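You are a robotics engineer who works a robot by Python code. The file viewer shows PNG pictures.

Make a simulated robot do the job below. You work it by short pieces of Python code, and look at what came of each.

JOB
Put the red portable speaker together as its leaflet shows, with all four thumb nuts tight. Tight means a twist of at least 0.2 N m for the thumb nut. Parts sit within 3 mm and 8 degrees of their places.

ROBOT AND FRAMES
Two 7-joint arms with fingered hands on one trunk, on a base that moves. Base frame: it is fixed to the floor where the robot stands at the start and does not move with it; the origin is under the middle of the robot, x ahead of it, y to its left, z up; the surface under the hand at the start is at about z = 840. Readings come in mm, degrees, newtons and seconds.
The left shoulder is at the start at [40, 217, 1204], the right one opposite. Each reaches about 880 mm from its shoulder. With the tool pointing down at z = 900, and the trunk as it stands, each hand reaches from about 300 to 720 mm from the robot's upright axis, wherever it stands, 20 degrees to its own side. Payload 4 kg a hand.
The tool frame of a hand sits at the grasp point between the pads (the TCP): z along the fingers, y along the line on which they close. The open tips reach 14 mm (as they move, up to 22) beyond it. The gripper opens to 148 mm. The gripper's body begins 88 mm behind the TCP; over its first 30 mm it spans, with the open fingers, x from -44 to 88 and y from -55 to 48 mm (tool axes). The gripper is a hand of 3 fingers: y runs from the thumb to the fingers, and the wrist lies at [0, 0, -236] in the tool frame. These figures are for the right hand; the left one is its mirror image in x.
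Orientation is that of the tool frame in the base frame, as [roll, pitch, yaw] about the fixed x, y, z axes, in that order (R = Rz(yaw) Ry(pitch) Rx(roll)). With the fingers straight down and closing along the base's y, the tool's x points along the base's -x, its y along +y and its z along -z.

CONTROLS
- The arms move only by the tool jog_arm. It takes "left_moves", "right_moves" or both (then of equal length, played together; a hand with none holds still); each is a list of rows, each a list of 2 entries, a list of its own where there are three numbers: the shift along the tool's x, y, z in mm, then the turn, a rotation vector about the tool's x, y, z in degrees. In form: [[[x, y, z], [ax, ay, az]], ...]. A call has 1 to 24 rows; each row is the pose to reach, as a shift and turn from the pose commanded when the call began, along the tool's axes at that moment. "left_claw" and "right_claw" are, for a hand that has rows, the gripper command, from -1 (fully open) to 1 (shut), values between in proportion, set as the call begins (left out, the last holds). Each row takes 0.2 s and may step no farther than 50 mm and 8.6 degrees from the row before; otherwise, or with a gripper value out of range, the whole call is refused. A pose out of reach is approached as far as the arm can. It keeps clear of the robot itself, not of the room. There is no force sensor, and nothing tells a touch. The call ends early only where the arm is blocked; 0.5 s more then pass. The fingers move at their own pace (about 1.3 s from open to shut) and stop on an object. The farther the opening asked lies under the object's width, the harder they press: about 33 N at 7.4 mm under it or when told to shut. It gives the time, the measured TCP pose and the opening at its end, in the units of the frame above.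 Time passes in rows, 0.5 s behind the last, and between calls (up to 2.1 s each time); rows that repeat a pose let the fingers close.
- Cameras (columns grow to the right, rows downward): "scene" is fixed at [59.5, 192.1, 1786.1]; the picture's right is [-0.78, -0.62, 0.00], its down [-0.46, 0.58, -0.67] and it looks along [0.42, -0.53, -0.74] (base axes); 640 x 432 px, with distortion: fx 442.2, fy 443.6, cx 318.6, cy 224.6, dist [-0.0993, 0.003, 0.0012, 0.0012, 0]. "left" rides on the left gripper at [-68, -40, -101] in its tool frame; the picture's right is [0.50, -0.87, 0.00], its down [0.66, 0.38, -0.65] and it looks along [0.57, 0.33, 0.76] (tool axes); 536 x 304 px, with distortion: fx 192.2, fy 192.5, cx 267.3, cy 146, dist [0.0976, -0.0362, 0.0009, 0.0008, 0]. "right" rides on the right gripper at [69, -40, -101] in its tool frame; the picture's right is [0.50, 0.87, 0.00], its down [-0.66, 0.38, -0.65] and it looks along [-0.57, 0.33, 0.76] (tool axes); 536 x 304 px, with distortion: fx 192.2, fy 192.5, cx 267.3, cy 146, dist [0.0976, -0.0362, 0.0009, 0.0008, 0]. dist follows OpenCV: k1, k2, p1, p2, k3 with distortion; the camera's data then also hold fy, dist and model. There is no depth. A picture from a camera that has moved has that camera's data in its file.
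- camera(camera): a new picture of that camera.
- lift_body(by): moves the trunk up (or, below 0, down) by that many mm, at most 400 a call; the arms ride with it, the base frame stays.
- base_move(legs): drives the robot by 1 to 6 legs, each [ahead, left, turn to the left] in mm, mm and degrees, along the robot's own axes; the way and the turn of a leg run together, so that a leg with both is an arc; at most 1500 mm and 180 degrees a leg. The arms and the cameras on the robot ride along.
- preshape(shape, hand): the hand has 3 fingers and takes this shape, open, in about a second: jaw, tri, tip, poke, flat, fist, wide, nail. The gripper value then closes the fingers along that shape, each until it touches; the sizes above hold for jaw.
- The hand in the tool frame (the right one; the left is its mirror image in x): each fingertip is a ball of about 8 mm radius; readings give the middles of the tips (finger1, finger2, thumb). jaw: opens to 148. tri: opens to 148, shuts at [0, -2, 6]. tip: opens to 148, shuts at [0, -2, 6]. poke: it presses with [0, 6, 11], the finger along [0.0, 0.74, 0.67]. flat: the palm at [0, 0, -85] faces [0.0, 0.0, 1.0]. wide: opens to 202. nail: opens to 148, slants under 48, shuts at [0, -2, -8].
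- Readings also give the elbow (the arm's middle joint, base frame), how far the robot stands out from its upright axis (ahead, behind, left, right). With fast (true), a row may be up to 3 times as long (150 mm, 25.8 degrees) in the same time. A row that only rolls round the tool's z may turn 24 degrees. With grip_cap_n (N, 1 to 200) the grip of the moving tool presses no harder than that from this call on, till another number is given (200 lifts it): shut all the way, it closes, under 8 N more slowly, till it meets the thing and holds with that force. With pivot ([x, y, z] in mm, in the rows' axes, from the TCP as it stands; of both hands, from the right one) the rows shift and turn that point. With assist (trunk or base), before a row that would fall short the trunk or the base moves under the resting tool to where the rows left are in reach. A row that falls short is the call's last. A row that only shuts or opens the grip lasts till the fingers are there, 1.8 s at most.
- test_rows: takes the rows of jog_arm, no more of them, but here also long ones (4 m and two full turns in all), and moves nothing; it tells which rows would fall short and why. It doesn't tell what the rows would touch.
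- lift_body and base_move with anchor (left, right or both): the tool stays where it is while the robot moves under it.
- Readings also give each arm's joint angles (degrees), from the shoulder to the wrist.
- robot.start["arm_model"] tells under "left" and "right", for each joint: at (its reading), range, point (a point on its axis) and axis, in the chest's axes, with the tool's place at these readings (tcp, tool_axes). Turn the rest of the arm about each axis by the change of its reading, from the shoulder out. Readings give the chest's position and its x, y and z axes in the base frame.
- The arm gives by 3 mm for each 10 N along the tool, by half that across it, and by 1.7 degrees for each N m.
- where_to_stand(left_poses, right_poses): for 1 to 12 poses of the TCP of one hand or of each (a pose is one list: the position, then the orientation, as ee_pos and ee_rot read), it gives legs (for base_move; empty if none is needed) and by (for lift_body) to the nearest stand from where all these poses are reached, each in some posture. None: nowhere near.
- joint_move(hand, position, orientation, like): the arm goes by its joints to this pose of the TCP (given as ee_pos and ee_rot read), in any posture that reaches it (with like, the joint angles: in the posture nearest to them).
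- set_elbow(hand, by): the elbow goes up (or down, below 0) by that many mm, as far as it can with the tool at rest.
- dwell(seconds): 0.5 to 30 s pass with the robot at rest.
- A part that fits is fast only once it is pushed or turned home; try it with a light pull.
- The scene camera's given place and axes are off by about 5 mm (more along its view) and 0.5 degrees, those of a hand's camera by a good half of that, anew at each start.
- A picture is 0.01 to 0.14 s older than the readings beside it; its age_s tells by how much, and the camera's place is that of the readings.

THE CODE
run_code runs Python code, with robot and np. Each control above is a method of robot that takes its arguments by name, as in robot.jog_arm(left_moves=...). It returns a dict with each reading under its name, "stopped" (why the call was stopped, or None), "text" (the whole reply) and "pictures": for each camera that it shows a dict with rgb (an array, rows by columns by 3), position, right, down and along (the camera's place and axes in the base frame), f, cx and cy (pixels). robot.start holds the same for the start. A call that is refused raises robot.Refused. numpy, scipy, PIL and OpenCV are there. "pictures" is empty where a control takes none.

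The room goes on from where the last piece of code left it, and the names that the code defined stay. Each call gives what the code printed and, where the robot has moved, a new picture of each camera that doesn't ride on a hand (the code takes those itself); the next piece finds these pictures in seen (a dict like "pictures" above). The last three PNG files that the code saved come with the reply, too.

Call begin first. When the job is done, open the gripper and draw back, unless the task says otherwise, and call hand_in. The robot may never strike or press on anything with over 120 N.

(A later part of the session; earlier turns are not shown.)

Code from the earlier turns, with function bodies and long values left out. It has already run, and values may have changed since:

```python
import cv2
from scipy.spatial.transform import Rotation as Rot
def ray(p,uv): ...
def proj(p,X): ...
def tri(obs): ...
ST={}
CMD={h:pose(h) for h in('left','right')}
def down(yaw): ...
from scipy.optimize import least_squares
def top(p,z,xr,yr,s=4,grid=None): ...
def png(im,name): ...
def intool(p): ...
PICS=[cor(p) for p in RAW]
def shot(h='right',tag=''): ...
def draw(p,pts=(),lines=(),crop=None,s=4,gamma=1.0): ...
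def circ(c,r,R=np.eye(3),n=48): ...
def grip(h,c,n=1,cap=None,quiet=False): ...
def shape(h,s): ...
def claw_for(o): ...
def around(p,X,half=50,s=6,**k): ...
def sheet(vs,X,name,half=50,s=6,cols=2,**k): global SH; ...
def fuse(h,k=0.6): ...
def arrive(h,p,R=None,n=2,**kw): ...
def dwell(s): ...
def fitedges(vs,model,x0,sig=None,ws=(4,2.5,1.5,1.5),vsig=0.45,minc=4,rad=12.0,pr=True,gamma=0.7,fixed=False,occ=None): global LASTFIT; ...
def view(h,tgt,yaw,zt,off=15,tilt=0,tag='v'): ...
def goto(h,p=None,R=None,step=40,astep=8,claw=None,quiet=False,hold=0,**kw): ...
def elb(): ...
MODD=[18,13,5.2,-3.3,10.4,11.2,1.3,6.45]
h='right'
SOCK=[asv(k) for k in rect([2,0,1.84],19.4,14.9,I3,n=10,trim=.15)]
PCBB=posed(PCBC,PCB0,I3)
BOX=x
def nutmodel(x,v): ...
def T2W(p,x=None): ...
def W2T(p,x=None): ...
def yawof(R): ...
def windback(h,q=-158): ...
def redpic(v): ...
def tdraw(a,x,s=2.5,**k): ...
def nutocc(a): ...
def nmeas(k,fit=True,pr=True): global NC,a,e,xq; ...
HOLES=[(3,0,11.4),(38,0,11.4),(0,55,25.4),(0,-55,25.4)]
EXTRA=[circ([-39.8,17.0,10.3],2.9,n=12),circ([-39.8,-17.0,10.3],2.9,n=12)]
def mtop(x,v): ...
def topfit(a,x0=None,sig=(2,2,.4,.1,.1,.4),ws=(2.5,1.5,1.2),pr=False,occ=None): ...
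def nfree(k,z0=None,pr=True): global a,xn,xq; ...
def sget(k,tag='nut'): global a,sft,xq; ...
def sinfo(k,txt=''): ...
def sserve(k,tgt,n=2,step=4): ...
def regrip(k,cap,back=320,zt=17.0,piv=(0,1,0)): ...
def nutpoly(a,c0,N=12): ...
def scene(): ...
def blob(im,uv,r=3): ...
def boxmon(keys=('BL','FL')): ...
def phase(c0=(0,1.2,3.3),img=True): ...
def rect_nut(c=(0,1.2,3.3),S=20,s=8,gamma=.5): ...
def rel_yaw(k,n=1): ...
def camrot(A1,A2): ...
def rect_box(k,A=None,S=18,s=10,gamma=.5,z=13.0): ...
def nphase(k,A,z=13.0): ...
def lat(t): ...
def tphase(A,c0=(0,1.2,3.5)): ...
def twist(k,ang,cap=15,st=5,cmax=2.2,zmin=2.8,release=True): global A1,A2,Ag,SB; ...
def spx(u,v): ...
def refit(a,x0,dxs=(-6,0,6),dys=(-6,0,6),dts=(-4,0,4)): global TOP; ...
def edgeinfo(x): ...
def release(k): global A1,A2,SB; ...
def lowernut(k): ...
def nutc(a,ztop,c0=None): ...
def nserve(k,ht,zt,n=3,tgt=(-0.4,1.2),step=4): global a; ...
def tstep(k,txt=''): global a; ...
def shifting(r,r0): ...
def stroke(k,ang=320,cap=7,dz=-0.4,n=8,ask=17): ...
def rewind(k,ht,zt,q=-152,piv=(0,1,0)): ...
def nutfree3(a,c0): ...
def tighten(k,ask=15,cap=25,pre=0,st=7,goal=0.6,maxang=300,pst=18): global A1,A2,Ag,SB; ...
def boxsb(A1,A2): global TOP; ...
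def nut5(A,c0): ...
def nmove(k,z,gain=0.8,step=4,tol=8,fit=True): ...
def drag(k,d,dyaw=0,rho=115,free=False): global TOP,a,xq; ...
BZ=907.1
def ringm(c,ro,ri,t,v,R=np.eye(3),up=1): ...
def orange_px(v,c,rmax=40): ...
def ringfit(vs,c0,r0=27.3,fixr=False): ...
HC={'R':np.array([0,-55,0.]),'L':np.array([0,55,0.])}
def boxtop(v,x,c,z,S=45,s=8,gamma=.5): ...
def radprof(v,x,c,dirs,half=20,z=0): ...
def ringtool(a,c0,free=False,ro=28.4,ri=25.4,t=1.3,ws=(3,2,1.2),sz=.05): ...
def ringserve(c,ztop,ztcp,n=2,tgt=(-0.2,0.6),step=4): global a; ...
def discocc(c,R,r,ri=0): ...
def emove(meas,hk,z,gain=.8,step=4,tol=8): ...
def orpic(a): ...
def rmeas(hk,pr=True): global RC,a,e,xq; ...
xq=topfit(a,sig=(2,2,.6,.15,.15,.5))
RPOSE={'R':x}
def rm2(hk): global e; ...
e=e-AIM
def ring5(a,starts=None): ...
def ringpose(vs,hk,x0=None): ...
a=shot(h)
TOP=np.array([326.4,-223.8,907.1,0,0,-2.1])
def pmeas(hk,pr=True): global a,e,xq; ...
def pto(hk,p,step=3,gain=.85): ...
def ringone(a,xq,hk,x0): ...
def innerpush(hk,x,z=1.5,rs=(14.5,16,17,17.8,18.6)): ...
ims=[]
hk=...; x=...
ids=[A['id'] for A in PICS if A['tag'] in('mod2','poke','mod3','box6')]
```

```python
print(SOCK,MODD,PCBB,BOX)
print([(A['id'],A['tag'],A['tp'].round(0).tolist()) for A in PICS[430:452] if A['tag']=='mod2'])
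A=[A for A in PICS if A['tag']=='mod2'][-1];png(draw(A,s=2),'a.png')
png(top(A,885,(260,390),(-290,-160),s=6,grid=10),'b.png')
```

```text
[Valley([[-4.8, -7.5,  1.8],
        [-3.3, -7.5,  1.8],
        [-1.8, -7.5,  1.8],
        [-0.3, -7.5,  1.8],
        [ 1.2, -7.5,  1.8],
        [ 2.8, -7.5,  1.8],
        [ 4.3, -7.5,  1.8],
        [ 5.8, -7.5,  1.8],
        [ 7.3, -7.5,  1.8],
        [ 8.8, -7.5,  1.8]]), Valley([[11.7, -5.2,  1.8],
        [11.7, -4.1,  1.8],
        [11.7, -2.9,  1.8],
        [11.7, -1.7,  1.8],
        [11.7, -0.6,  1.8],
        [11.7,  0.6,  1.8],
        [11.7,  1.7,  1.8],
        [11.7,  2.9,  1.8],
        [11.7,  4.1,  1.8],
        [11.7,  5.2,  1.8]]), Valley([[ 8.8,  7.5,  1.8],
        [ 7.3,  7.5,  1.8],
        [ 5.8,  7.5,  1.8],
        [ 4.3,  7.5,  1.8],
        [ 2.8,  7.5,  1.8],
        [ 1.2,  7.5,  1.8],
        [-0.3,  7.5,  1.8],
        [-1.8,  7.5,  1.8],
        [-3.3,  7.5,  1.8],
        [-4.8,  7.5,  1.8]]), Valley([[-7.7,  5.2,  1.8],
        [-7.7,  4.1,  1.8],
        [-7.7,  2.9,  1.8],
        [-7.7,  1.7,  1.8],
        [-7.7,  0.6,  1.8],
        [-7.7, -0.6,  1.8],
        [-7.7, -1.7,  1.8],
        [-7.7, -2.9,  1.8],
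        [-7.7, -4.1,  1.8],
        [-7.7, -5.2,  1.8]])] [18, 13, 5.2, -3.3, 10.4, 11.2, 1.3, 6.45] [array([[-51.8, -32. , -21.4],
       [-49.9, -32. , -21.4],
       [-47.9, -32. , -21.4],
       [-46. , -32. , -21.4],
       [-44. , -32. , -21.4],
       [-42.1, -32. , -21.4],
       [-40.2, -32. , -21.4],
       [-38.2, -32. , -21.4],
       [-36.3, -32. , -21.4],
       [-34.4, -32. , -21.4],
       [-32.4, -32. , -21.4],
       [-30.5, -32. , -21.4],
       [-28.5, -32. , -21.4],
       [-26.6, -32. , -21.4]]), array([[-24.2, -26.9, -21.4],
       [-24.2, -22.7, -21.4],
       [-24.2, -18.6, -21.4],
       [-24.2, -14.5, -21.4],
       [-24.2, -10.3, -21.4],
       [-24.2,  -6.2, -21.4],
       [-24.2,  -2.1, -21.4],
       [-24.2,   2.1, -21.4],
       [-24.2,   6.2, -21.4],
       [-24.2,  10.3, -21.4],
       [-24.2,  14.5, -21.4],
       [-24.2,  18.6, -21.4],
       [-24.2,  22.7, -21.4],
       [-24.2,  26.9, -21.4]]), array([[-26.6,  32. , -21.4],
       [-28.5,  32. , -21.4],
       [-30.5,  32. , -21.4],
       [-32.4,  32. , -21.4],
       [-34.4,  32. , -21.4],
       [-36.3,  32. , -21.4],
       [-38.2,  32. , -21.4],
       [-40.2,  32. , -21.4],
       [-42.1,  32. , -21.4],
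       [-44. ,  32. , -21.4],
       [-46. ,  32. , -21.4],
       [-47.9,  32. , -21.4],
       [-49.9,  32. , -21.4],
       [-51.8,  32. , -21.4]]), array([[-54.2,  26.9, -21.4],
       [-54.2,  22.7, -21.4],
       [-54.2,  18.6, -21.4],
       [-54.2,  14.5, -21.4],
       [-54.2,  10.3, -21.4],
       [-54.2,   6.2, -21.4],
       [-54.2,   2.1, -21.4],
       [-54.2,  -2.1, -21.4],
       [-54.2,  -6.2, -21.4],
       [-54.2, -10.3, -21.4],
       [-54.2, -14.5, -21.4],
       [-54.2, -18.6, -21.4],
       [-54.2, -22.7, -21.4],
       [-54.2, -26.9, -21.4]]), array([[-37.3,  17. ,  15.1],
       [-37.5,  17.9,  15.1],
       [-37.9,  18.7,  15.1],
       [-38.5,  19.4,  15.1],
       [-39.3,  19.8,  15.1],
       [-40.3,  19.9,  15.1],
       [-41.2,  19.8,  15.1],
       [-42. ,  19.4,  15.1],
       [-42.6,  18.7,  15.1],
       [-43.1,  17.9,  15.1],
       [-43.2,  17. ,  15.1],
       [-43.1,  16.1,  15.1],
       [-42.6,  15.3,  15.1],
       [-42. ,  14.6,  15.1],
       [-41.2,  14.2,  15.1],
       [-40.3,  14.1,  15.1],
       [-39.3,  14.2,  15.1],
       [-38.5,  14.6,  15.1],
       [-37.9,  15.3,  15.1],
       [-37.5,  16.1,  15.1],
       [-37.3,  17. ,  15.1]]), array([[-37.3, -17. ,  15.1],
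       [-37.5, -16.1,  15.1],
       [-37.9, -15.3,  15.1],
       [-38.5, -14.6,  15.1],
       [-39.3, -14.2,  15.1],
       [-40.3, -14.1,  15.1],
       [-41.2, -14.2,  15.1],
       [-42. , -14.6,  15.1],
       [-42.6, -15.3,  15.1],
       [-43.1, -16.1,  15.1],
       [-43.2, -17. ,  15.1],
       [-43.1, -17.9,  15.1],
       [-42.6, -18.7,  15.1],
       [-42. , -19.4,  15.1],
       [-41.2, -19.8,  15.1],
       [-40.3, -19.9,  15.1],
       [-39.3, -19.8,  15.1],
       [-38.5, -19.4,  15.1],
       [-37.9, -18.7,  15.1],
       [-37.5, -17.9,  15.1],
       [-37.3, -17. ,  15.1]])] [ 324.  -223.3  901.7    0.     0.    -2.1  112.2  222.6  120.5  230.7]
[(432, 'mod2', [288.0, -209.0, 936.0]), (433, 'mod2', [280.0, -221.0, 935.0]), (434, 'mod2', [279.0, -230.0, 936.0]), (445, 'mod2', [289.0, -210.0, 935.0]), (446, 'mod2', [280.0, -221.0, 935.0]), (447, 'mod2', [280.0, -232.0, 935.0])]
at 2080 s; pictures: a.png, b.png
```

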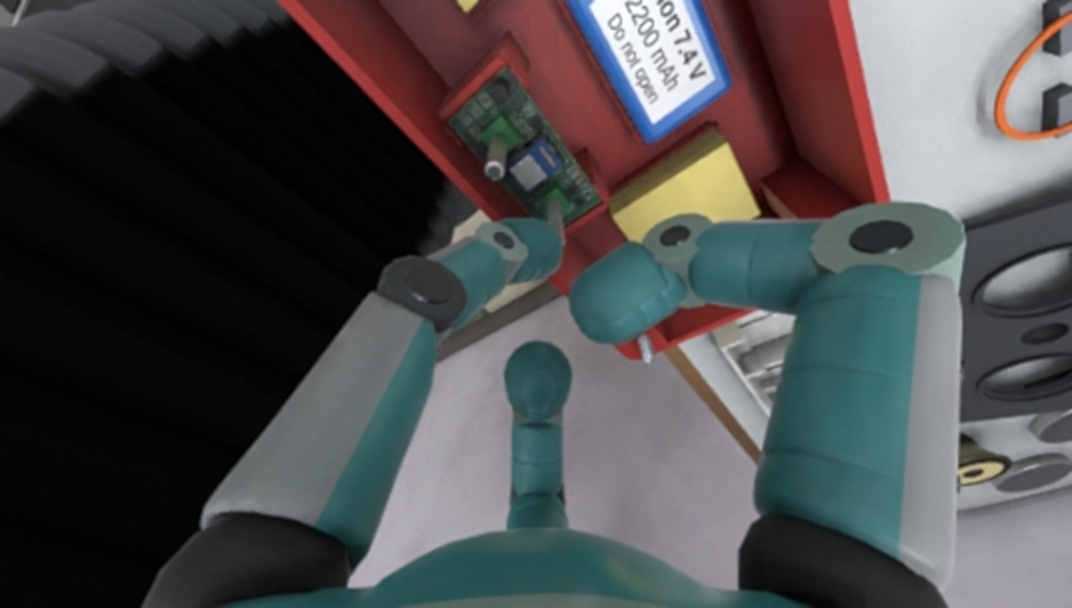

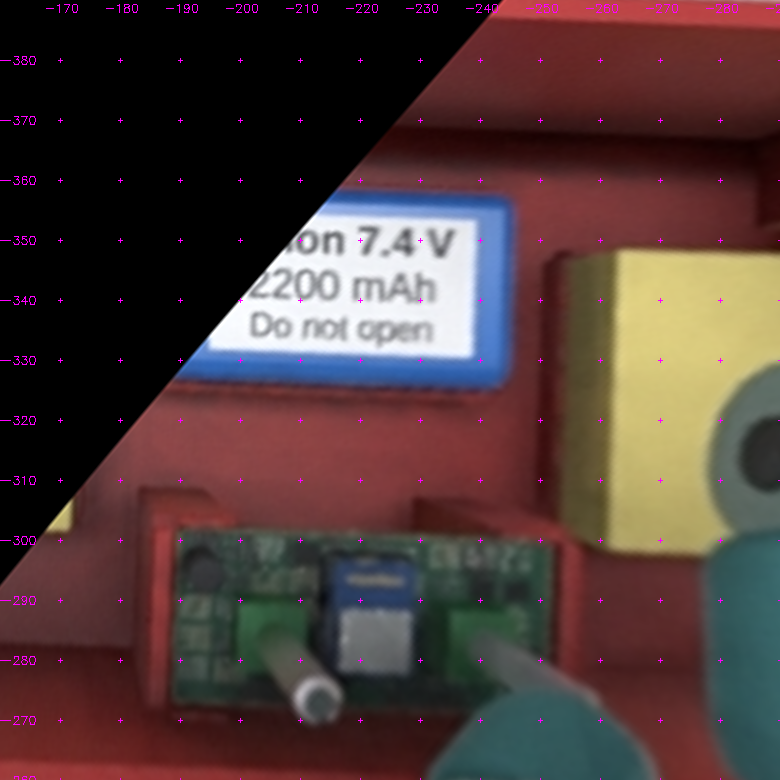

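```python
s_=scene()
from PIL import Image
Image.fromarray(cv2.resize(np.asarray(s_['rgb']),None,fx=2,fy=2,interpolation=cv2.INTER_CUBIC)).save('sc.png')
```

```text
at 2080 s; pictures: sc.png
```

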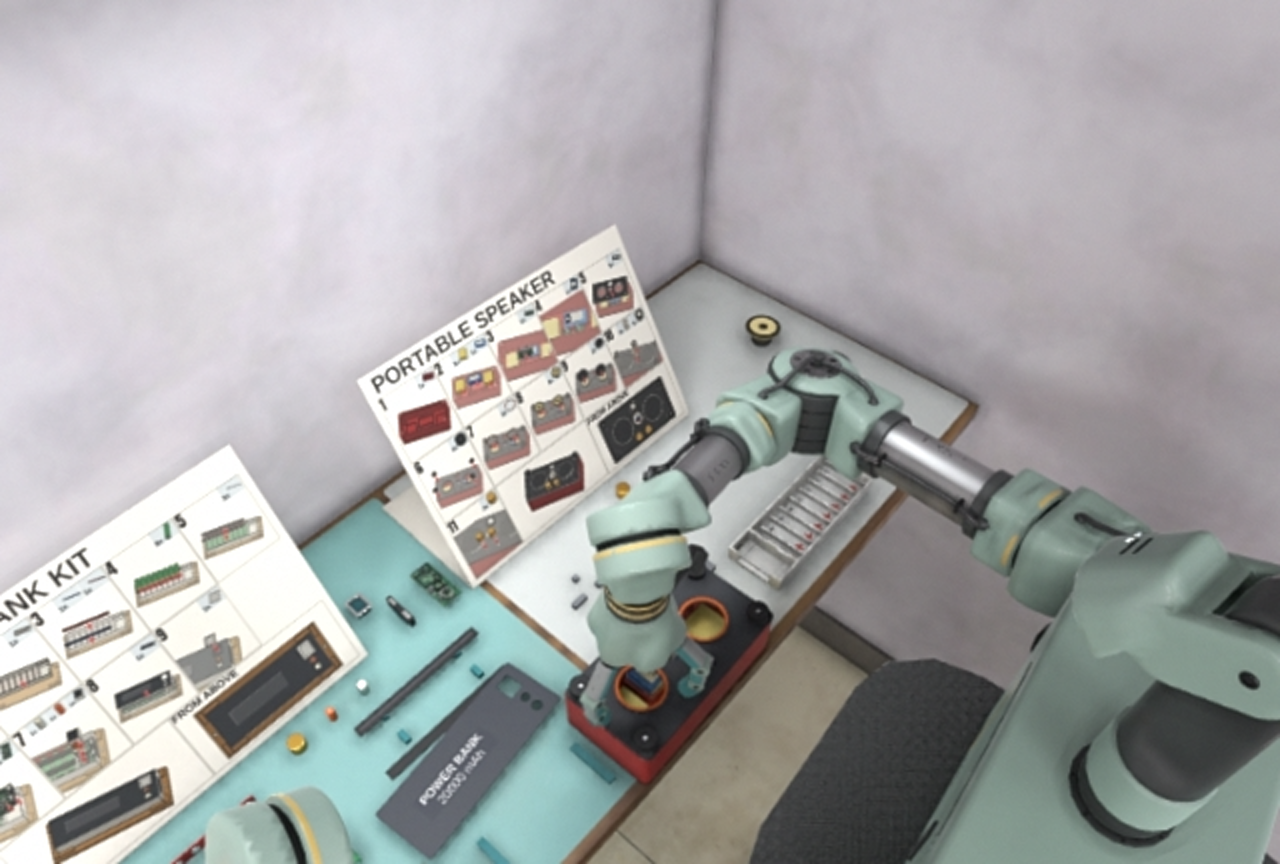

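```python
h='right'
fuse(h,.8)
goto(h,[330,-200,1010],down(-122));print(elb(),ST['right_joint angles'])
```

```text
t=2081.1 right pos [ 328.3 -200.4 1011.2] rot [-179.8    0.1 -121.9] open 89.9 q [  91.   22.  -77.  114. -130.  127.   79.] elb [ 307. -476. 1187.] stopped None
419 [90.8, 21.5, -77.0, 113.7, -129.6, 127.2, 79.4]
at 2081 s; pictures: scene
```

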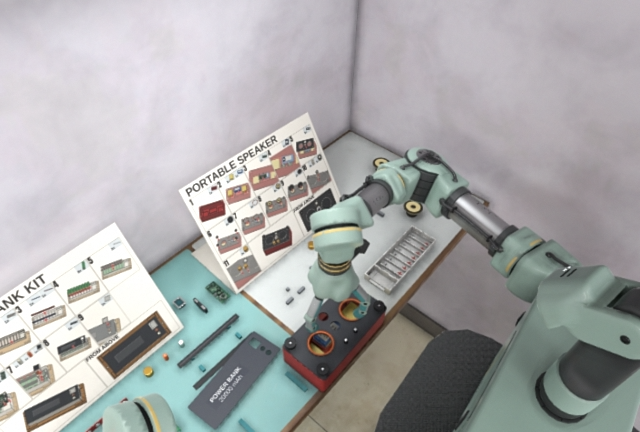

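```python
for p in ([350,-350,1010],[370,-500,1000],[380,-600,990],[390,-680,960]):
    goto(h,p,down(-122),quiet=True);print(p,elb(),np.array(ST['right_joint angles']).round(0))
    if elb()<110: break
a=shot(h,'d1');png(draw(a,s=2,gamma=.8),'a.png')
```

```text
[350, -350, 1010] 285 [  90.   45.  -78.  117. -128.  125.   61.]
[370, -500, 1000] 207 [  93.   62.  -83.  108. -128.  121.   36.]
[380, -600, 990] 187 [  93.   69.  -86.   96. -128.  119.   19.]
[390, -680, 960] 183 [  90.   70.  -88.   81. -127.  113.    6.]
at 2087 s; pictures: scene, a.png
```

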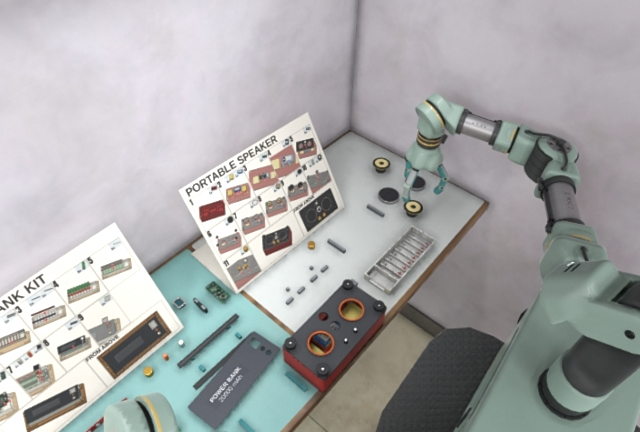

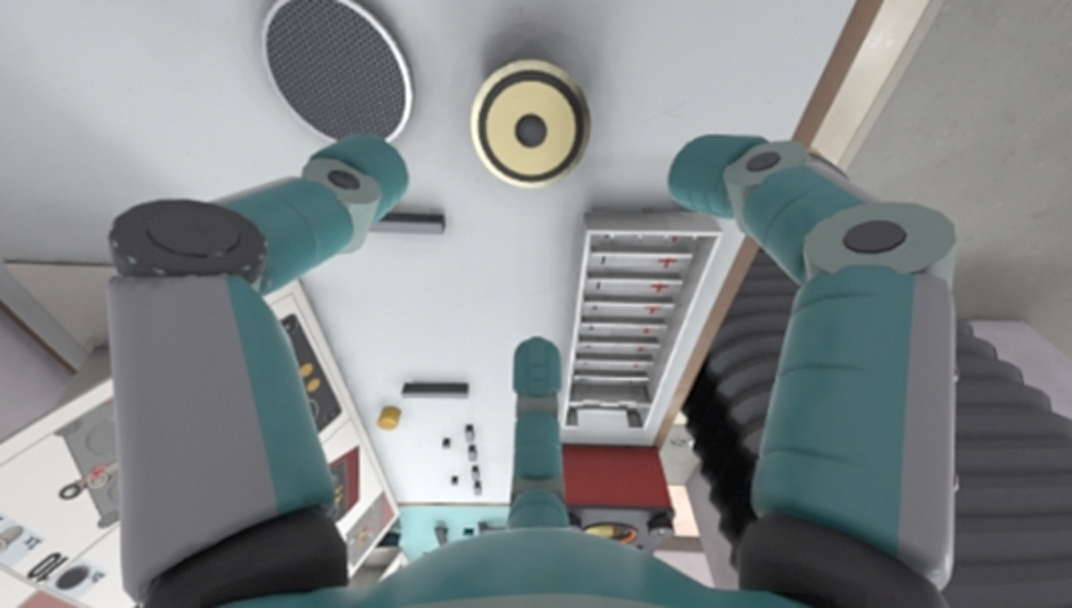

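```python
V=[]
goto(h,[395,-700,915],down(-122),quiet=True,hold=2);V.append(shot(h,'d1'));print(elb())
goto(h,[385,-692,925],down(-210),quiet=True,hold=1)
goto(h,[320,-692,905],down(-210),quiet=True,hold=2);V.append(shot(h,'d1'));print(elb(),np.array(ST['right_joint angles']).round(0))
sheet(V,[395,-692,860],'a.png',half=50,s=6,gamma=.6)
png(draw(V[-1],s=2,gamma=.8),'b.png')
```

```text
185
153 [  70.   81.  -73.   94. -126.  104.  100.]
at 2092 s; pictures: scene, a.png, b.png
```

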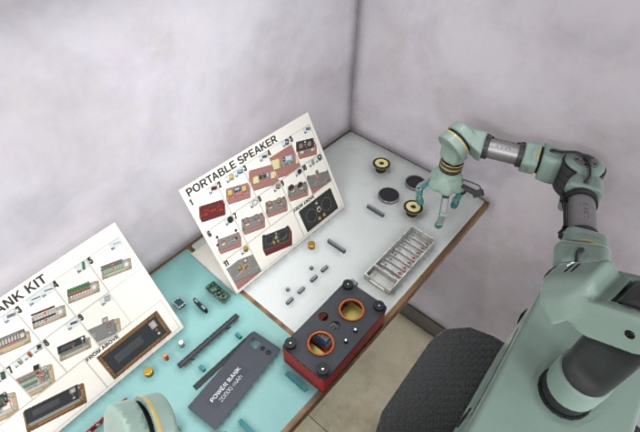

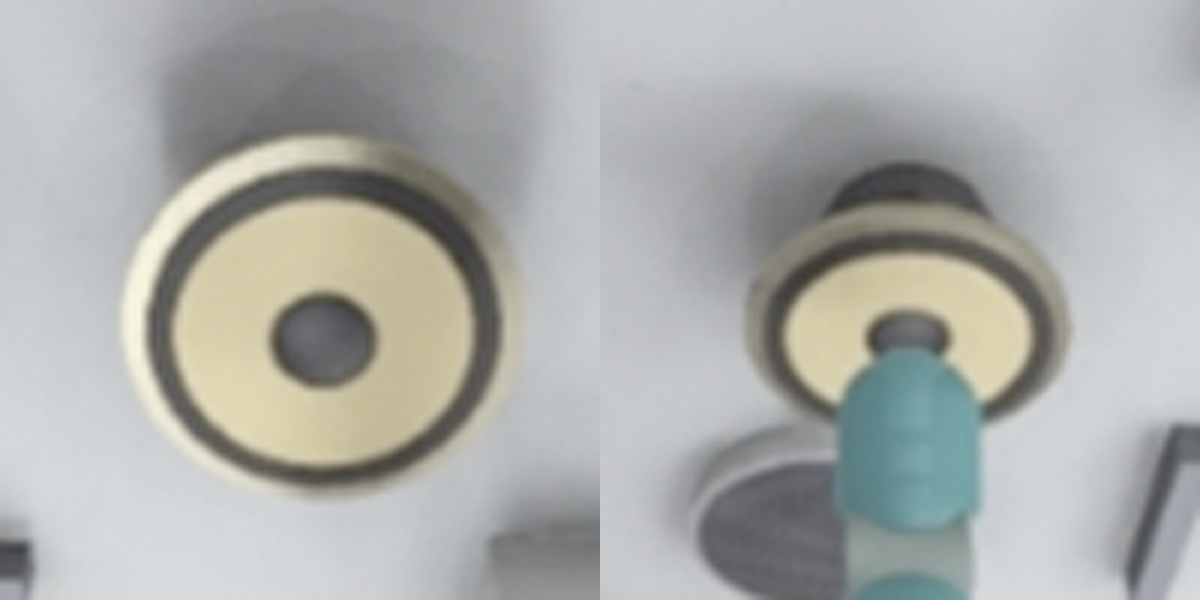

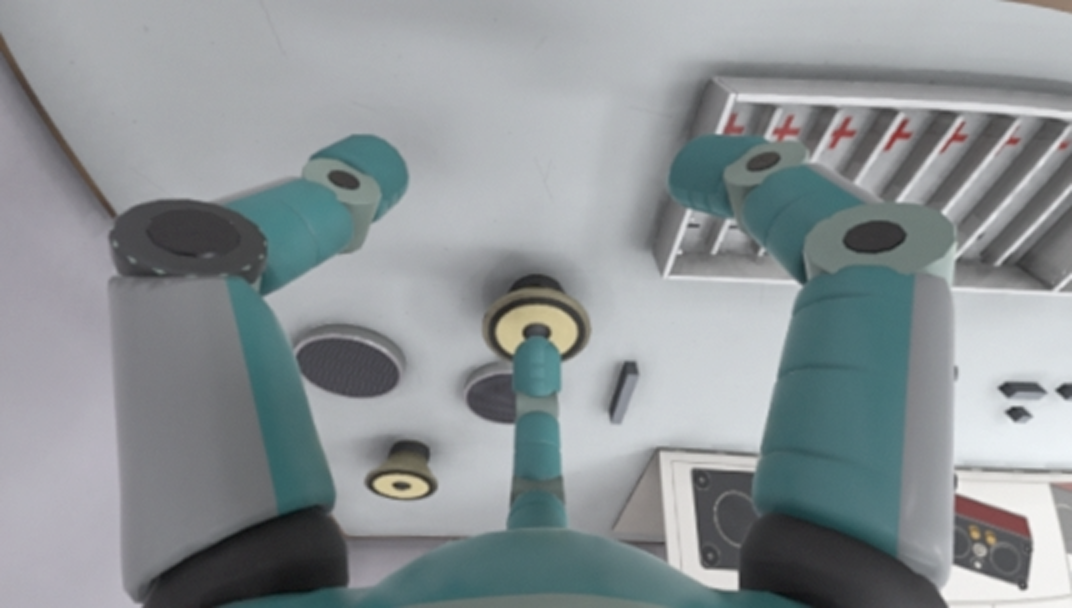

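```python
goto(h,[310,-730,890],down(-210),quiet=True,hold=1);goto(h,[295,-735,878],down(-210),quiet=True,hold=2);V.append(shot(h,'d1'));print(elb(),np.array(ST['right_joint angles']).round(0))
V0=[v for v in PICS if v['tag']=='d1']
def mdrv(x,v):
    c=np.array([x[0],x[1],x[2]])
    u=v['position']-c;az=np.arctan2(u[1],u[0]);s=np.linspace(-np.pi/2,np.pi/2,26)[1:-1]
    f=lambda r,an,z:np.c_[r*np.cos(an),r*np.sin(an),np.full(len(an),z)]+c
    return [circ(c,x[3]),circ(c,x[4]),f(x[5],az+np.pi+s,x[7]),f(x[5],az+s,x[6])]
# rough centre from the dark cap
def capuv(v,X):
    c=proj(v,np.array(X,float));im=np.asarray(v['rgb']).astype(float);y0,x0=int(c[1])-40,int(c[0])-40;sub=im[max(y0,0):y0+80,x0:x0+80]
    m=((sub[...,0]-sub[...,2])>40)&(sub[...,0]>170);ys,xs=np.nonzero(m);return np.array([xs.mean()+x0,ys.mean()+max(y0,0)])
obs=[(v,capuv(v,[395,-692,870])) for v in V0[:2]+V0[3:]];X,er=tri(obs);print(X,er)
x,vv=fitedges(V0,mdrv,[*X,20.5,24,28,-2.5,-.5],sig=(3,3,3,2,2,2,2,1),ws=(3,2,1.2))
ims=[around(v,x[:3]-[0,0,10],40,7,gamma=.55,lines=mdrv(x,v) if k!=3 else [])[0] for k,v in enumerate(vv)]
png(np.vstack([np.hstack(ims[:2]),np.hstack(ims[2:4])]),'a.png');DRV=x
```

```text
148 [  64.   85.  -74.   90. -121.   96.   96.]
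[ 396.1 -691.8  867. ] [3.1, 3.4, 1.6]
fit [ 393.1  -691.73  870.56   21.16   21.19   28.02   -3.88   -1.18] sd [0.31 0.26 0.43 0.07 0.07 0.1  0.17 0.13] n 453 med px 0.10
at 2094 s; pictures: scene, a.png
```

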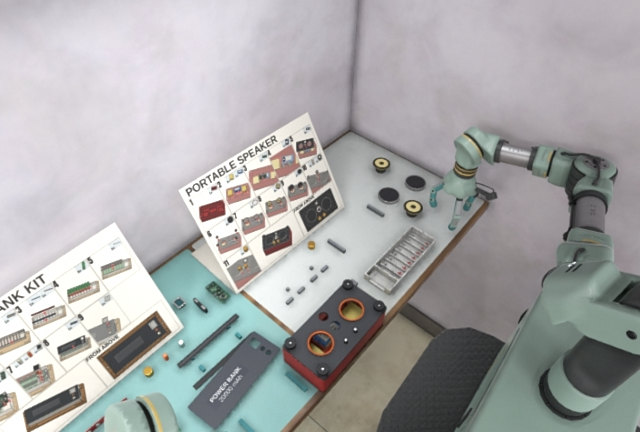

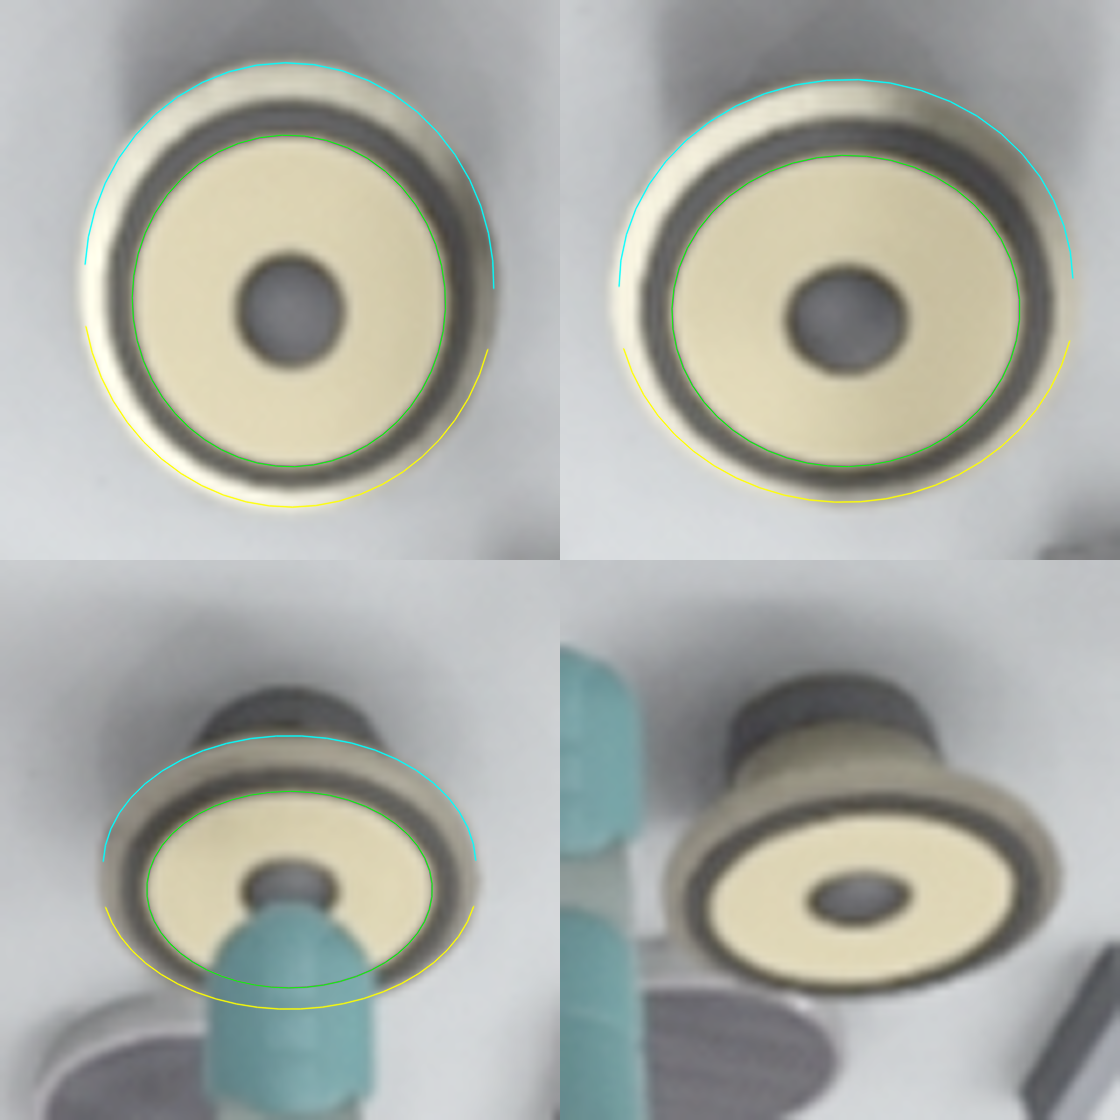

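```python
goto(h,[330,-710,925],down(-210),quiet=True)
goto(h,[393,-692,925],down(-122),quiet=True)
a=arrive(h,[393.1,-691.7,900],down(-122))
def mcone(x,v):
    R=Rot.from_rotvec(np.radians([x[3],x[4],0])).as_matrix()
    return [circ(x[:3],21.16,R)]
def yel(p):
    im=np.asarray(p['rgb']).astype(float);q=dict(p);g=np.clip((im[...,0]+im[...,1])/2-0.0*im[...,2],0,255);q['rgb']=np.dstack([g]*3);return q
def drvtool(a,c0,free=False,sz=.05):
    pt=intool(a)
    x,_=fitedges([pt],mcone,[*c0[:3],*(c0[3:5] if len(c0)>3 else (0,0))],sig=(3,3,3 if free else sz,*((6,6) if free else (.05,.05))),ws=(3,2,1.2),rad=9.0,pr=False,minc=10)
    return x,draw(pt,lines=mcone(x,pt),crop=(198,65,338,185),s=4,gamma=.7),LASTFIT['n']
def drvserve(c,ztop,ztcp,n=2,tgt=(-0.2,0.6),step=6):
    global a
    for i in range(n+1):
        a=shot(h);c0=(np.array([c[0],c[1],ztop])-a['tp'])@a['tR'];x,im,m=drvtool(a,c0)
        d=a['tR']@np.r_[x[:2]-tgt,0];d[2]=ztcp-a['tp'][2]
        if i==n or np.abs(d).max()<0.5: break
        goto(h,CMD[h][0]+d*[.85,.85,.9],quiet=True,step=step)
    print('driver in tool',x[:3].round(1),'n',m,'tcp',a['tp'].round(1),'lag',(a['tp']-CMD[h][0]).round(1),'tips',a['tips'].round(1).tolist());return x,im
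c0=(DRV[:3]-a['tp'])@a['tR'];x,im,m=drvtool(a,c0,free=True);print(c0,x,m,a['tp']+a['tR']@x[:3])
grip(h,claw_for(76),cap=8)
x,im1=drvserve(DRV,870.5,888)
x,im2=drvserve(DRV,870.5,871.5)
print(drvtool(a,x,free=True)[0])
png(np.hstack([im1,im2]),'a.png')
```

```text
arrive right [ 392.8 -691.8  899.7] err [-0.3 -0.1 -0.3] [0.4 0.1 0.2] q [  79.   69.  -82.   77. -126.  104.    7.]
[-0.1 -0.4 29.2] [ 0.5  0.1 29.8  0.7  0.5] 49 [ 392.3 -692.   870. ]
right jaw claw -0.027 open 76.0 [[39.1, 23.0, 6.4], [-39.8, 22.4, 5.5], [0.1, -46.4, 6.2]]
driver in tool [-0.3  1.1 17.8] n 49 tcp [ 393.3 -692.7  888.2] lag [0.1 0.6 0.8] tips [[39.1, 23.0, 6.4], [-39.8, 22.4, 5.5], [0.1, -46.4, 6.2]]
driver in tool [-0.6  0.6  0.7] n 49 tcp [ 393.4 -692.7  871.1] lag [0.7 0.1 0.4] tips [[39.1, 23.0, 6.4], [-39.8, 22.4, 5.5], [0.1, -46.4, 6.2]]
[-0.8  0.7  1.1  0.9  0.8]
at 2103 s; pictures: scene, a.png
```

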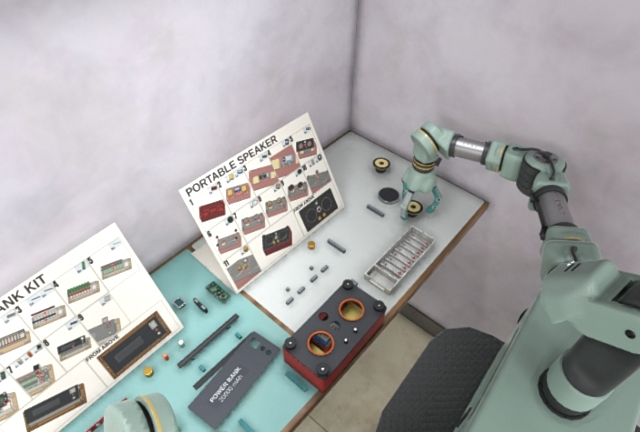

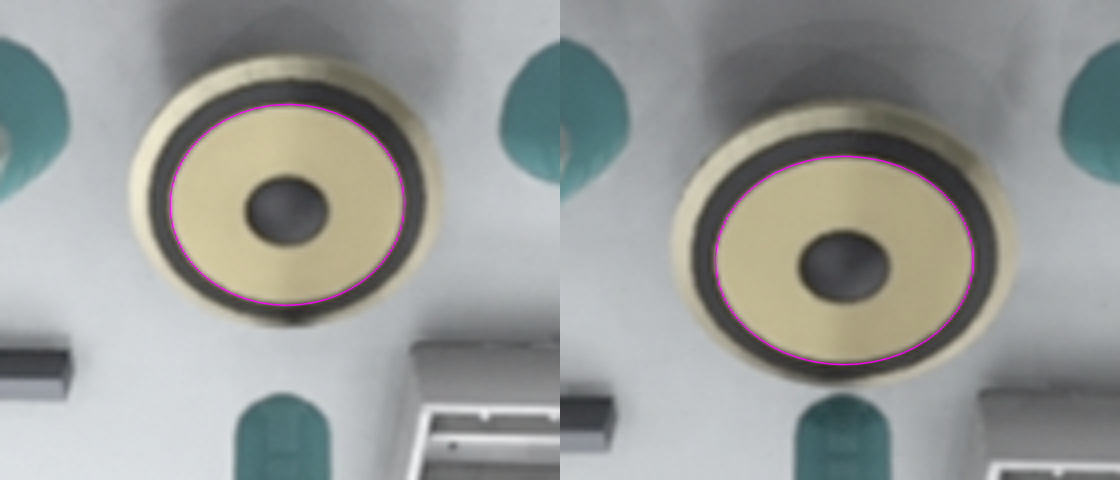

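```python
grip(h,claw_for(62),cap=8)
grip(h,claw_for(50),n=3,cap=8)
a=shot(h);x,im1,m=drvtool(a,[0,0.5,1.1],free=True);print(x,m)
goto(h,CMD[h][0]+[0,0,12],step=4,quiet=True,hold=2)
a=shot(h);x,im2,m=drvtool(a,x,free=True);print(x,m,a['opening'],a['tips'].tolist())
dwell(2)
a=shot(h);x,im2,m=drvtool(a,x,free=True);print(x,m,a['opening'],a['tips'].tolist())
png(np.hstack([im1,im2]),'a.png')
```

```text
right jaw claw 0.162 open 61.7 [[33.2, 18.5, 5.6], [-33.8, 19.0, 6.3], [-0.1, -39.4, 6.2]]
right jaw claw 0.324 open 41.0 [[21.4, 12.1, 4.4], [-23.2, 13.2, 4.3], [-0.6, -27.1, 4.8]]
[ 0.6 -0.   1.5 -0.3  1.2] 18
[ 1.2 -0.3  1.4  2.6  0.4] 19 39.3 [[21.5, 12.8, 6.2], [-23.6, 14.4, 6.3], [0.9, -27.0, 5.5]]
[ 0.9 -0.4  1.6  2.   1.1] 18 38.7 [[21.5, 12.8, 6.2], [-23.7, 13.8, 6.6], [0.9, -27.0, 5.5]]
at 2109 s; pictures: scene, a.png
```

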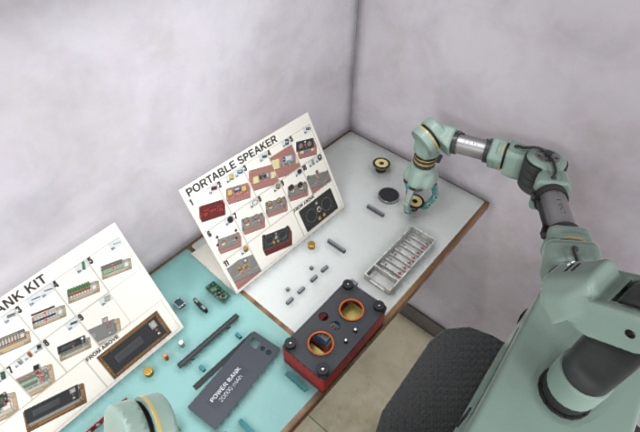

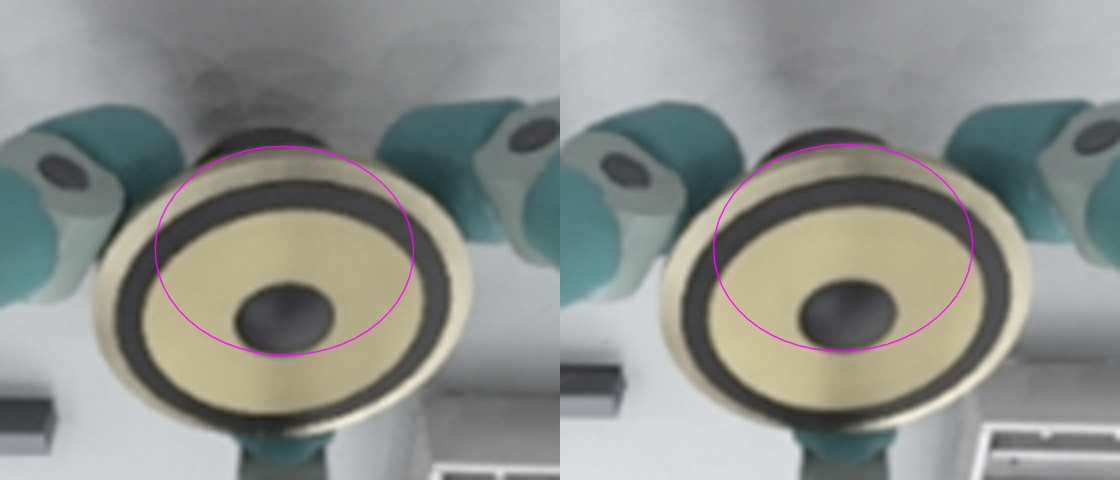

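```python
def drvauto(a,z0=-8):
    pt=intool(a);im=np.asarray(a['rgb']).astype(float)
    m=((im[...,0]-im[...,2])>0.22*im[...,0])&(im[...,0]>110)&(im[...,1]>0.85*im[...,0]);m[:60]=0;m[200:]=0;m[:,:190]=0;m[:,350:]=0
    from scipy import ndimage as ni
    m=ni.binary_opening(m,iterations=2);lb,n=ni.label(m);k=np.argmax(ni.sum(m,lb,range(1,n+1)))+1;m=ni.binary_fill_holes(lb==k)
    cs,_=cv2.findContours(m.astype(np.uint8),cv2.RETR_EXTERNAL,cv2.CHAIN_APPROX_NONE);uv=cs[0][:,0].astype(float);D=ray(pt,uv)
    def f(x):
        n=Rot.from_rotvec(np.radians([x[3],x[4],0])).as_matrix()[:,2];t=((x[:3]-pt['position'])@n)/(D@n)
        return np.r_[np.linalg.norm(pt['position']+D*t[:,None]-x[:3],axis=1)-20.8,x[3:]*.02]
    x0=least_squares(f,[0,0,z0,0,0],loss='soft_l1',f_scale=.7).x
    return drvtool(a,x0,free=True)
x,im,m=drvauto(a);print(x,m);png(im,'a.png')
```

```text
[ -0.7   1.4 -11.1   6.9  -0.3] 49
at 2109 s; pictures: a.png
```

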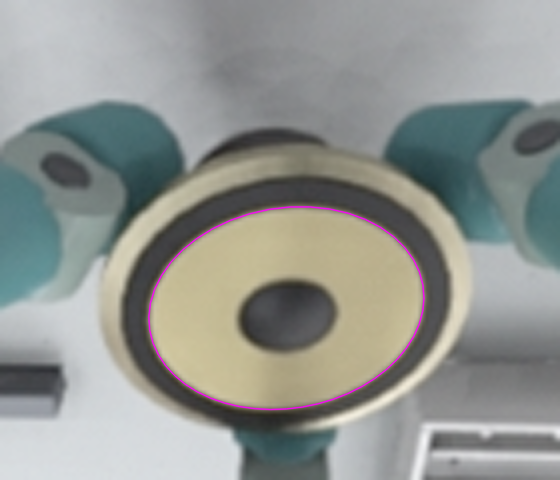

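```python
goto(h,[393,-692,975],step=15,quiet=True)
x,im,m=drvauto(shot(h));print(x,m,ST['right_opening'])
W=T2W(HC['L'],TOP);print(W)
goto(h,[370,-450,985],down(-122),step=30,quiet=True);goto(h,[W[0],W[1],985],down(-122),step=30,quiet=True)
a=arrive(h,[W[0],W[1],965],down(-122),step=10)
x,im,m=drvauto(a);print(x,m,ST['right_opening'])
print(HOLES,EXTRA)
png(draw(a,s=2,gamma=.7),'a.png')
```

```text
[ -0.7   1.4 -11.1   6.9  -0.3] 49 38.7
[ 328.4 -168.8  907.1]
arrive right [ 328.  -168.2  964.7] err [-0.4  0.7 -0.3] [-0.2 -0.2 -0.1] q [  83.   16.  -78.  112. -139.  128.   81.]
[ -0.8   1.3 -11.    6.6  -0.4] 49 38.7
[(3, 0, 11.4), (38, 0, 11.4), (0, 55, 25.4), (0, -55, 25.4)] [array([[-36.9,  17. ,  10.3],
       [-37.3,  18.4,  10.3],
       [-38.3,  19.5,  10.3],
       [-39.8,  19.9,  10.3],
       [-41.2,  19.5,  10.3],
       [-42.3,  18.4,  10.3],
       [-42.7,  17. ,  10.3],
       [-42.3,  15.6,  10.3],
       [-41.2,  14.5,  10.3],
       [-39.8,  14.1,  10.3],
       [-38.4,  14.5,  10.3],
       [-37.3,  15.5,  10.3],
       [-36.9,  17. ,  10.3]]), array([[-36.9, -17. ,  10.3],
       [-37.3, -15.6,  10.3],
       [-38.3, -14.5,  10.3],
       [-39.8, -14.1,  10.3],
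       [-41.2, -14.5,  10.3],
       [-42.3, -15.5,  10.3],
       [-42.7, -17. ,  10.3],
       [-42.3, -18.4,  10.3],
       [-41.2, -19.5,  10.3],
       [-39.8, -19.9,  10.3],
       [-38.4, -19.5,  10.3],
       [-37.3, -18.5,  10.3],
       [-36.9, -17. ,  10.3]])]
at 2119 s; pictures: scene, a.png
```

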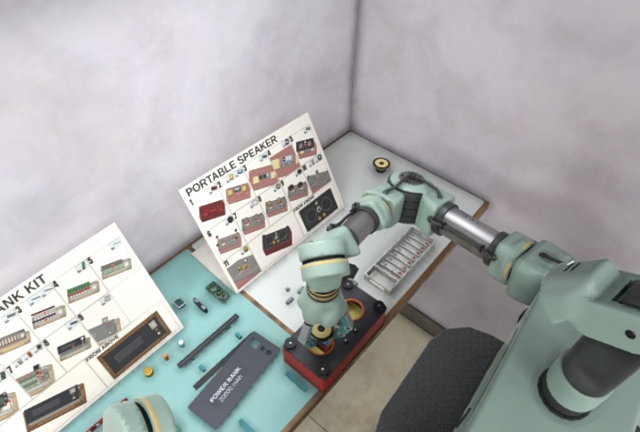

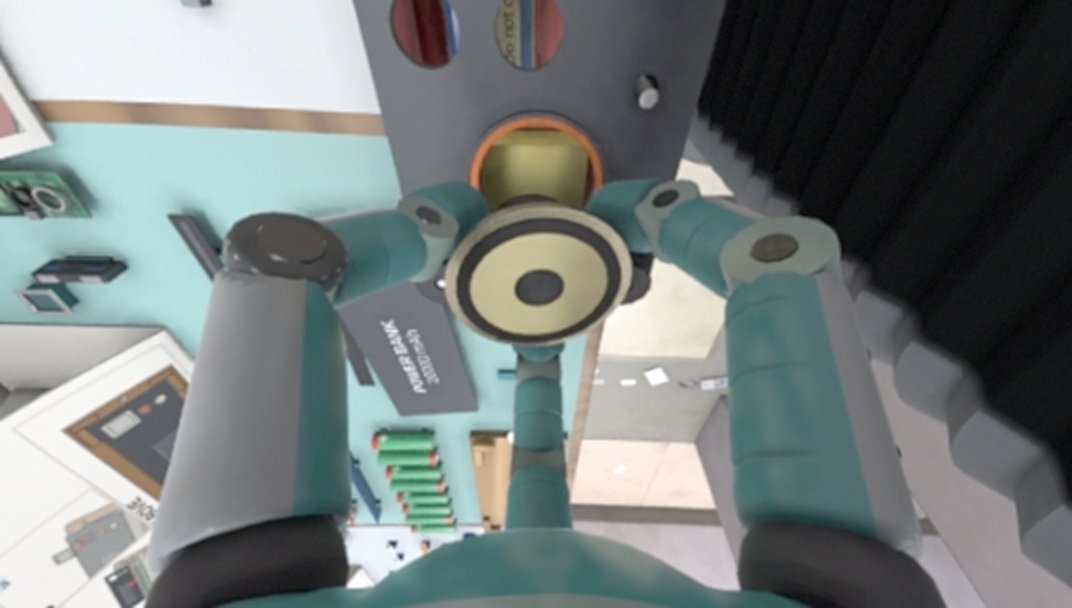

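```python
DX=x.copy()
def dmeas(hk,pr=True):
    global a,xq,e,DX
    a=shot(h,'drv');DX,im,m=drvauto(a,DX[2])
    cw=a['tp']+a['tR']@(DX[:3]+[0,0,2]);Rd=a['tR']@Rot.from_rotvec(np.radians([DX[3],DX[4],0])).as_matrix()
    o1=discocc(cw,Rd,32);o2=discocc(cw+Rd[:,2]*28,Rd,19)
    xq=topfit(a,sig=(2,2,.6,.15,.15,.5),occ=lambda v,X,x:o1(v,X,x)|o2(v,X,x))
    e=W2T(a['tp']+a['tR']@np.array([-0.3,0.6,0]),xq)-HC[hk];e[2]=a['tp'][2]-BZ
    if pr: print('tcp - hole',np.array2string(e,precision=2),'| in tool',DX.round(1),m,'lag',(a['tp']-CMD[h][0]).round(1),'box d',(xq-TOP)[[0,1,2,5]].round(1),'n',LASTFIT['n'],'tips z',a['tips'][:,2],a['opening'])
    return im
dmeas('L')
emove(dmeas,'L',42,step=8);emove(dmeas,'L',30);emove(dmeas,'L',22);im=emove(dmeas,'L',21)
png(tdraw(a,xq,s=2),'a.png')
```

```text
tcp - hole [-1.04  0.37 57.63] | in tool [ -0.8   1.3 -11.    6.6  -0.3] 49 lag [-0.4  0.7 -0.3] box d [-0.3  0.8  0.1 -0.5] n 60 tips z [6.2 6.6 5.5] 38.7
tcp - hole [-0.05 -0.41 43.16] | in tool [ -0.8   1.3 -11.    6.6  -0.3] 49 lag [-0.8  0.1  0.9] box d [-0.4  0.7  0.7 -0.2] n 60 tips z [6.2 6.6 5.5] 38.7
tcp - hole [-0.33  0.21 28.52] | in tool [ -0.8   1.3 -11.    6.6  -0.3] 49 lag [-0.9  0.1 -0.6] box d [-0.4  0.4 -0.3 -0.3] n 66 tips z [6.2 6.6 5.5] 38.7
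tcp - hole [ 0.61  0.77 23.69] | in tool [ -0.8   1.3 -11.1   6.6  -0.3] 49 lag [-0.3  0.4  1.1] box d [-0.5 -0.   0.8 -0.3] n 67 tips z [6.2 6.6 5.5] 38.7
tcp - hole [ 0.2   0.7  20.61] | in tool [ -0.8   1.3 -11.    6.6  -0.3] 49 lag [-0.2  1.   0.7] box d [-0.5  0.   0.5 -0.3] n 72 tips z [6.2 6.6 5.5] 38.7
at 2122 s; pictures: scene, a.png
```

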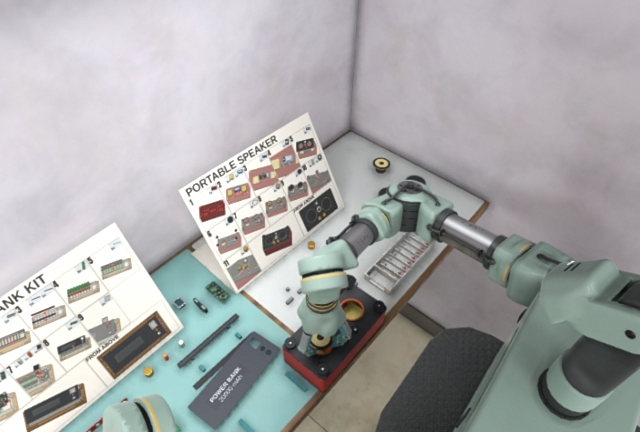

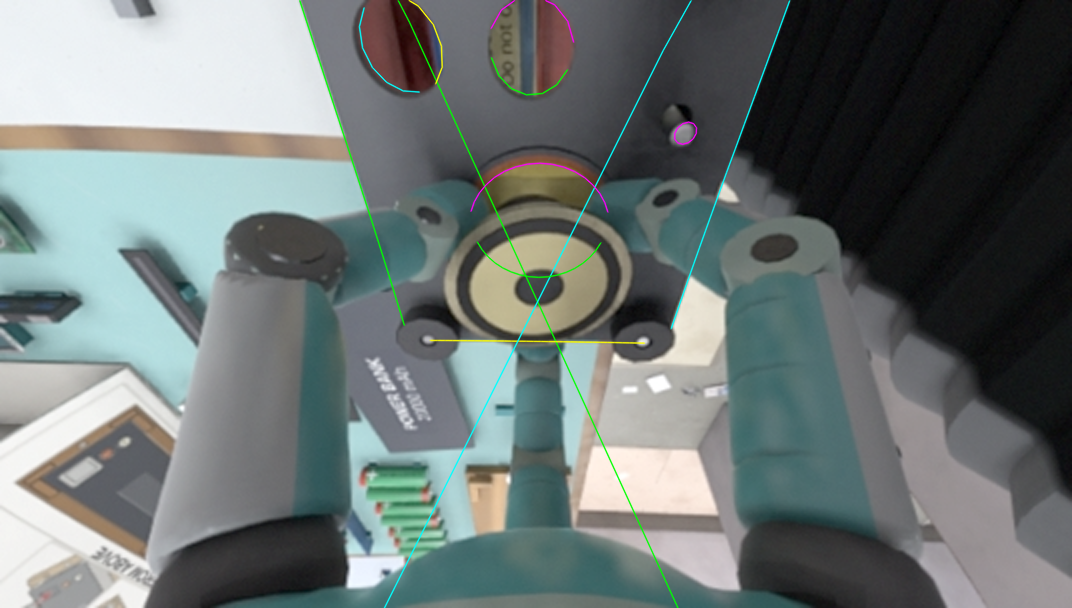

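```python
emove(dmeas,'L',20)
grip(h,claw_for(45),n=2,cap=8);im1=dmeas('L');png(im1,'a.png')
```

```text
tcp - hole [ 0.63 -0.47 18.94] | in tool [ -0.8   1.3 -11.    6.5  -0.3] 49 lag [ 0.9  0.8 -0.3] box d [ 0.1  0.4  0.5 -0.2] n 71 tips z [6.2 6.6 5.5] 38.7
right jaw claw 0.392 open 45.1 [[26.9, 15.0, 5.2], [-26.9, 15.7, 5.9], [-0.3, -29.9, 6.0]]
tcp - hole [ 0.28 -0.27 18.84] | in tool [-1.   1.7 -6.7  1.  -1.3] 49 lag [ 0.5  1.  -0.5] box d [ 0.1  0.4  0.5 -0.3] n 75 tips z [5.2 5.9 6. ] 45.1
at 2124 s; pictures: scene, a.png
```

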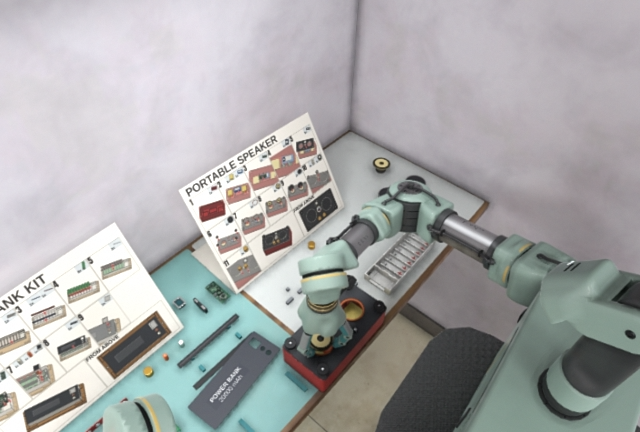

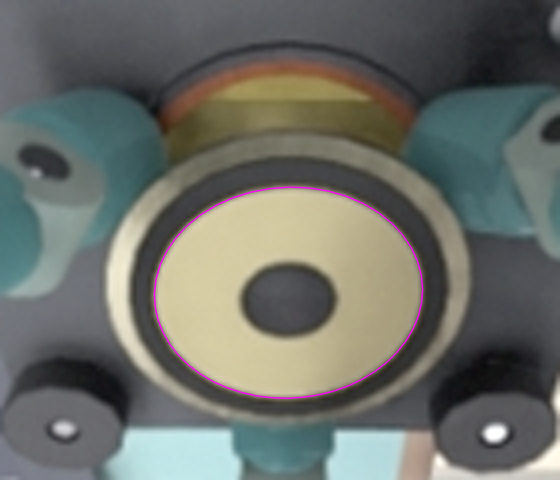

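```python
def dcen(hk):
    cw=a['tp']+a['tR']@DX[:3];return W2T(cw,xq)-HC[hk]
grip(h,claw_for(49),n=2,cap=8);im1=dmeas('L');print(dcen('L'))
grip(h,claw_for(53),n=2,cap=8);im2=dmeas('L');print(dcen('L'))
png(np.hstack([im1,im2]),'a.png')
```

```text
right jaw claw 0.338 open 50.5 [[27.7, 16.0, 4.7], [-28.9, 18.0, 5.1], [-0.4, -32.3, 5.6]]
tcp - hole [ 0.21 -0.28 19.09] | in tool [ -0.5  -2.4   4.1 -21.2   0.6] 49 lag [ 0.5  1.1 -0.2] box d [ 0.1  0.5  0.5 -0.3] n 67 tips z [4.7 5.1 5.6] 50.5
[ 2.9 -1.6 14.8]
right jaw claw 0.284 open 53.7 [[29.9, 16.6, 5.6], [-30.1, 16.6, 6.0], [0.0, -33.7, 5.9]]
tcp - hole [ 0.34 -0.33 19.29] | in tool [-0.7  0.7 13.6  1.2 -0.6] 49 lag [0.6 0.9 0. ] box d [ 0.   0.4  0.6 -0.3] n 64 tips z [5.6 6.  5.9] 53.7
[0.5 0.1 5.4]
at 2126 s; pictures: scene, a.png
```

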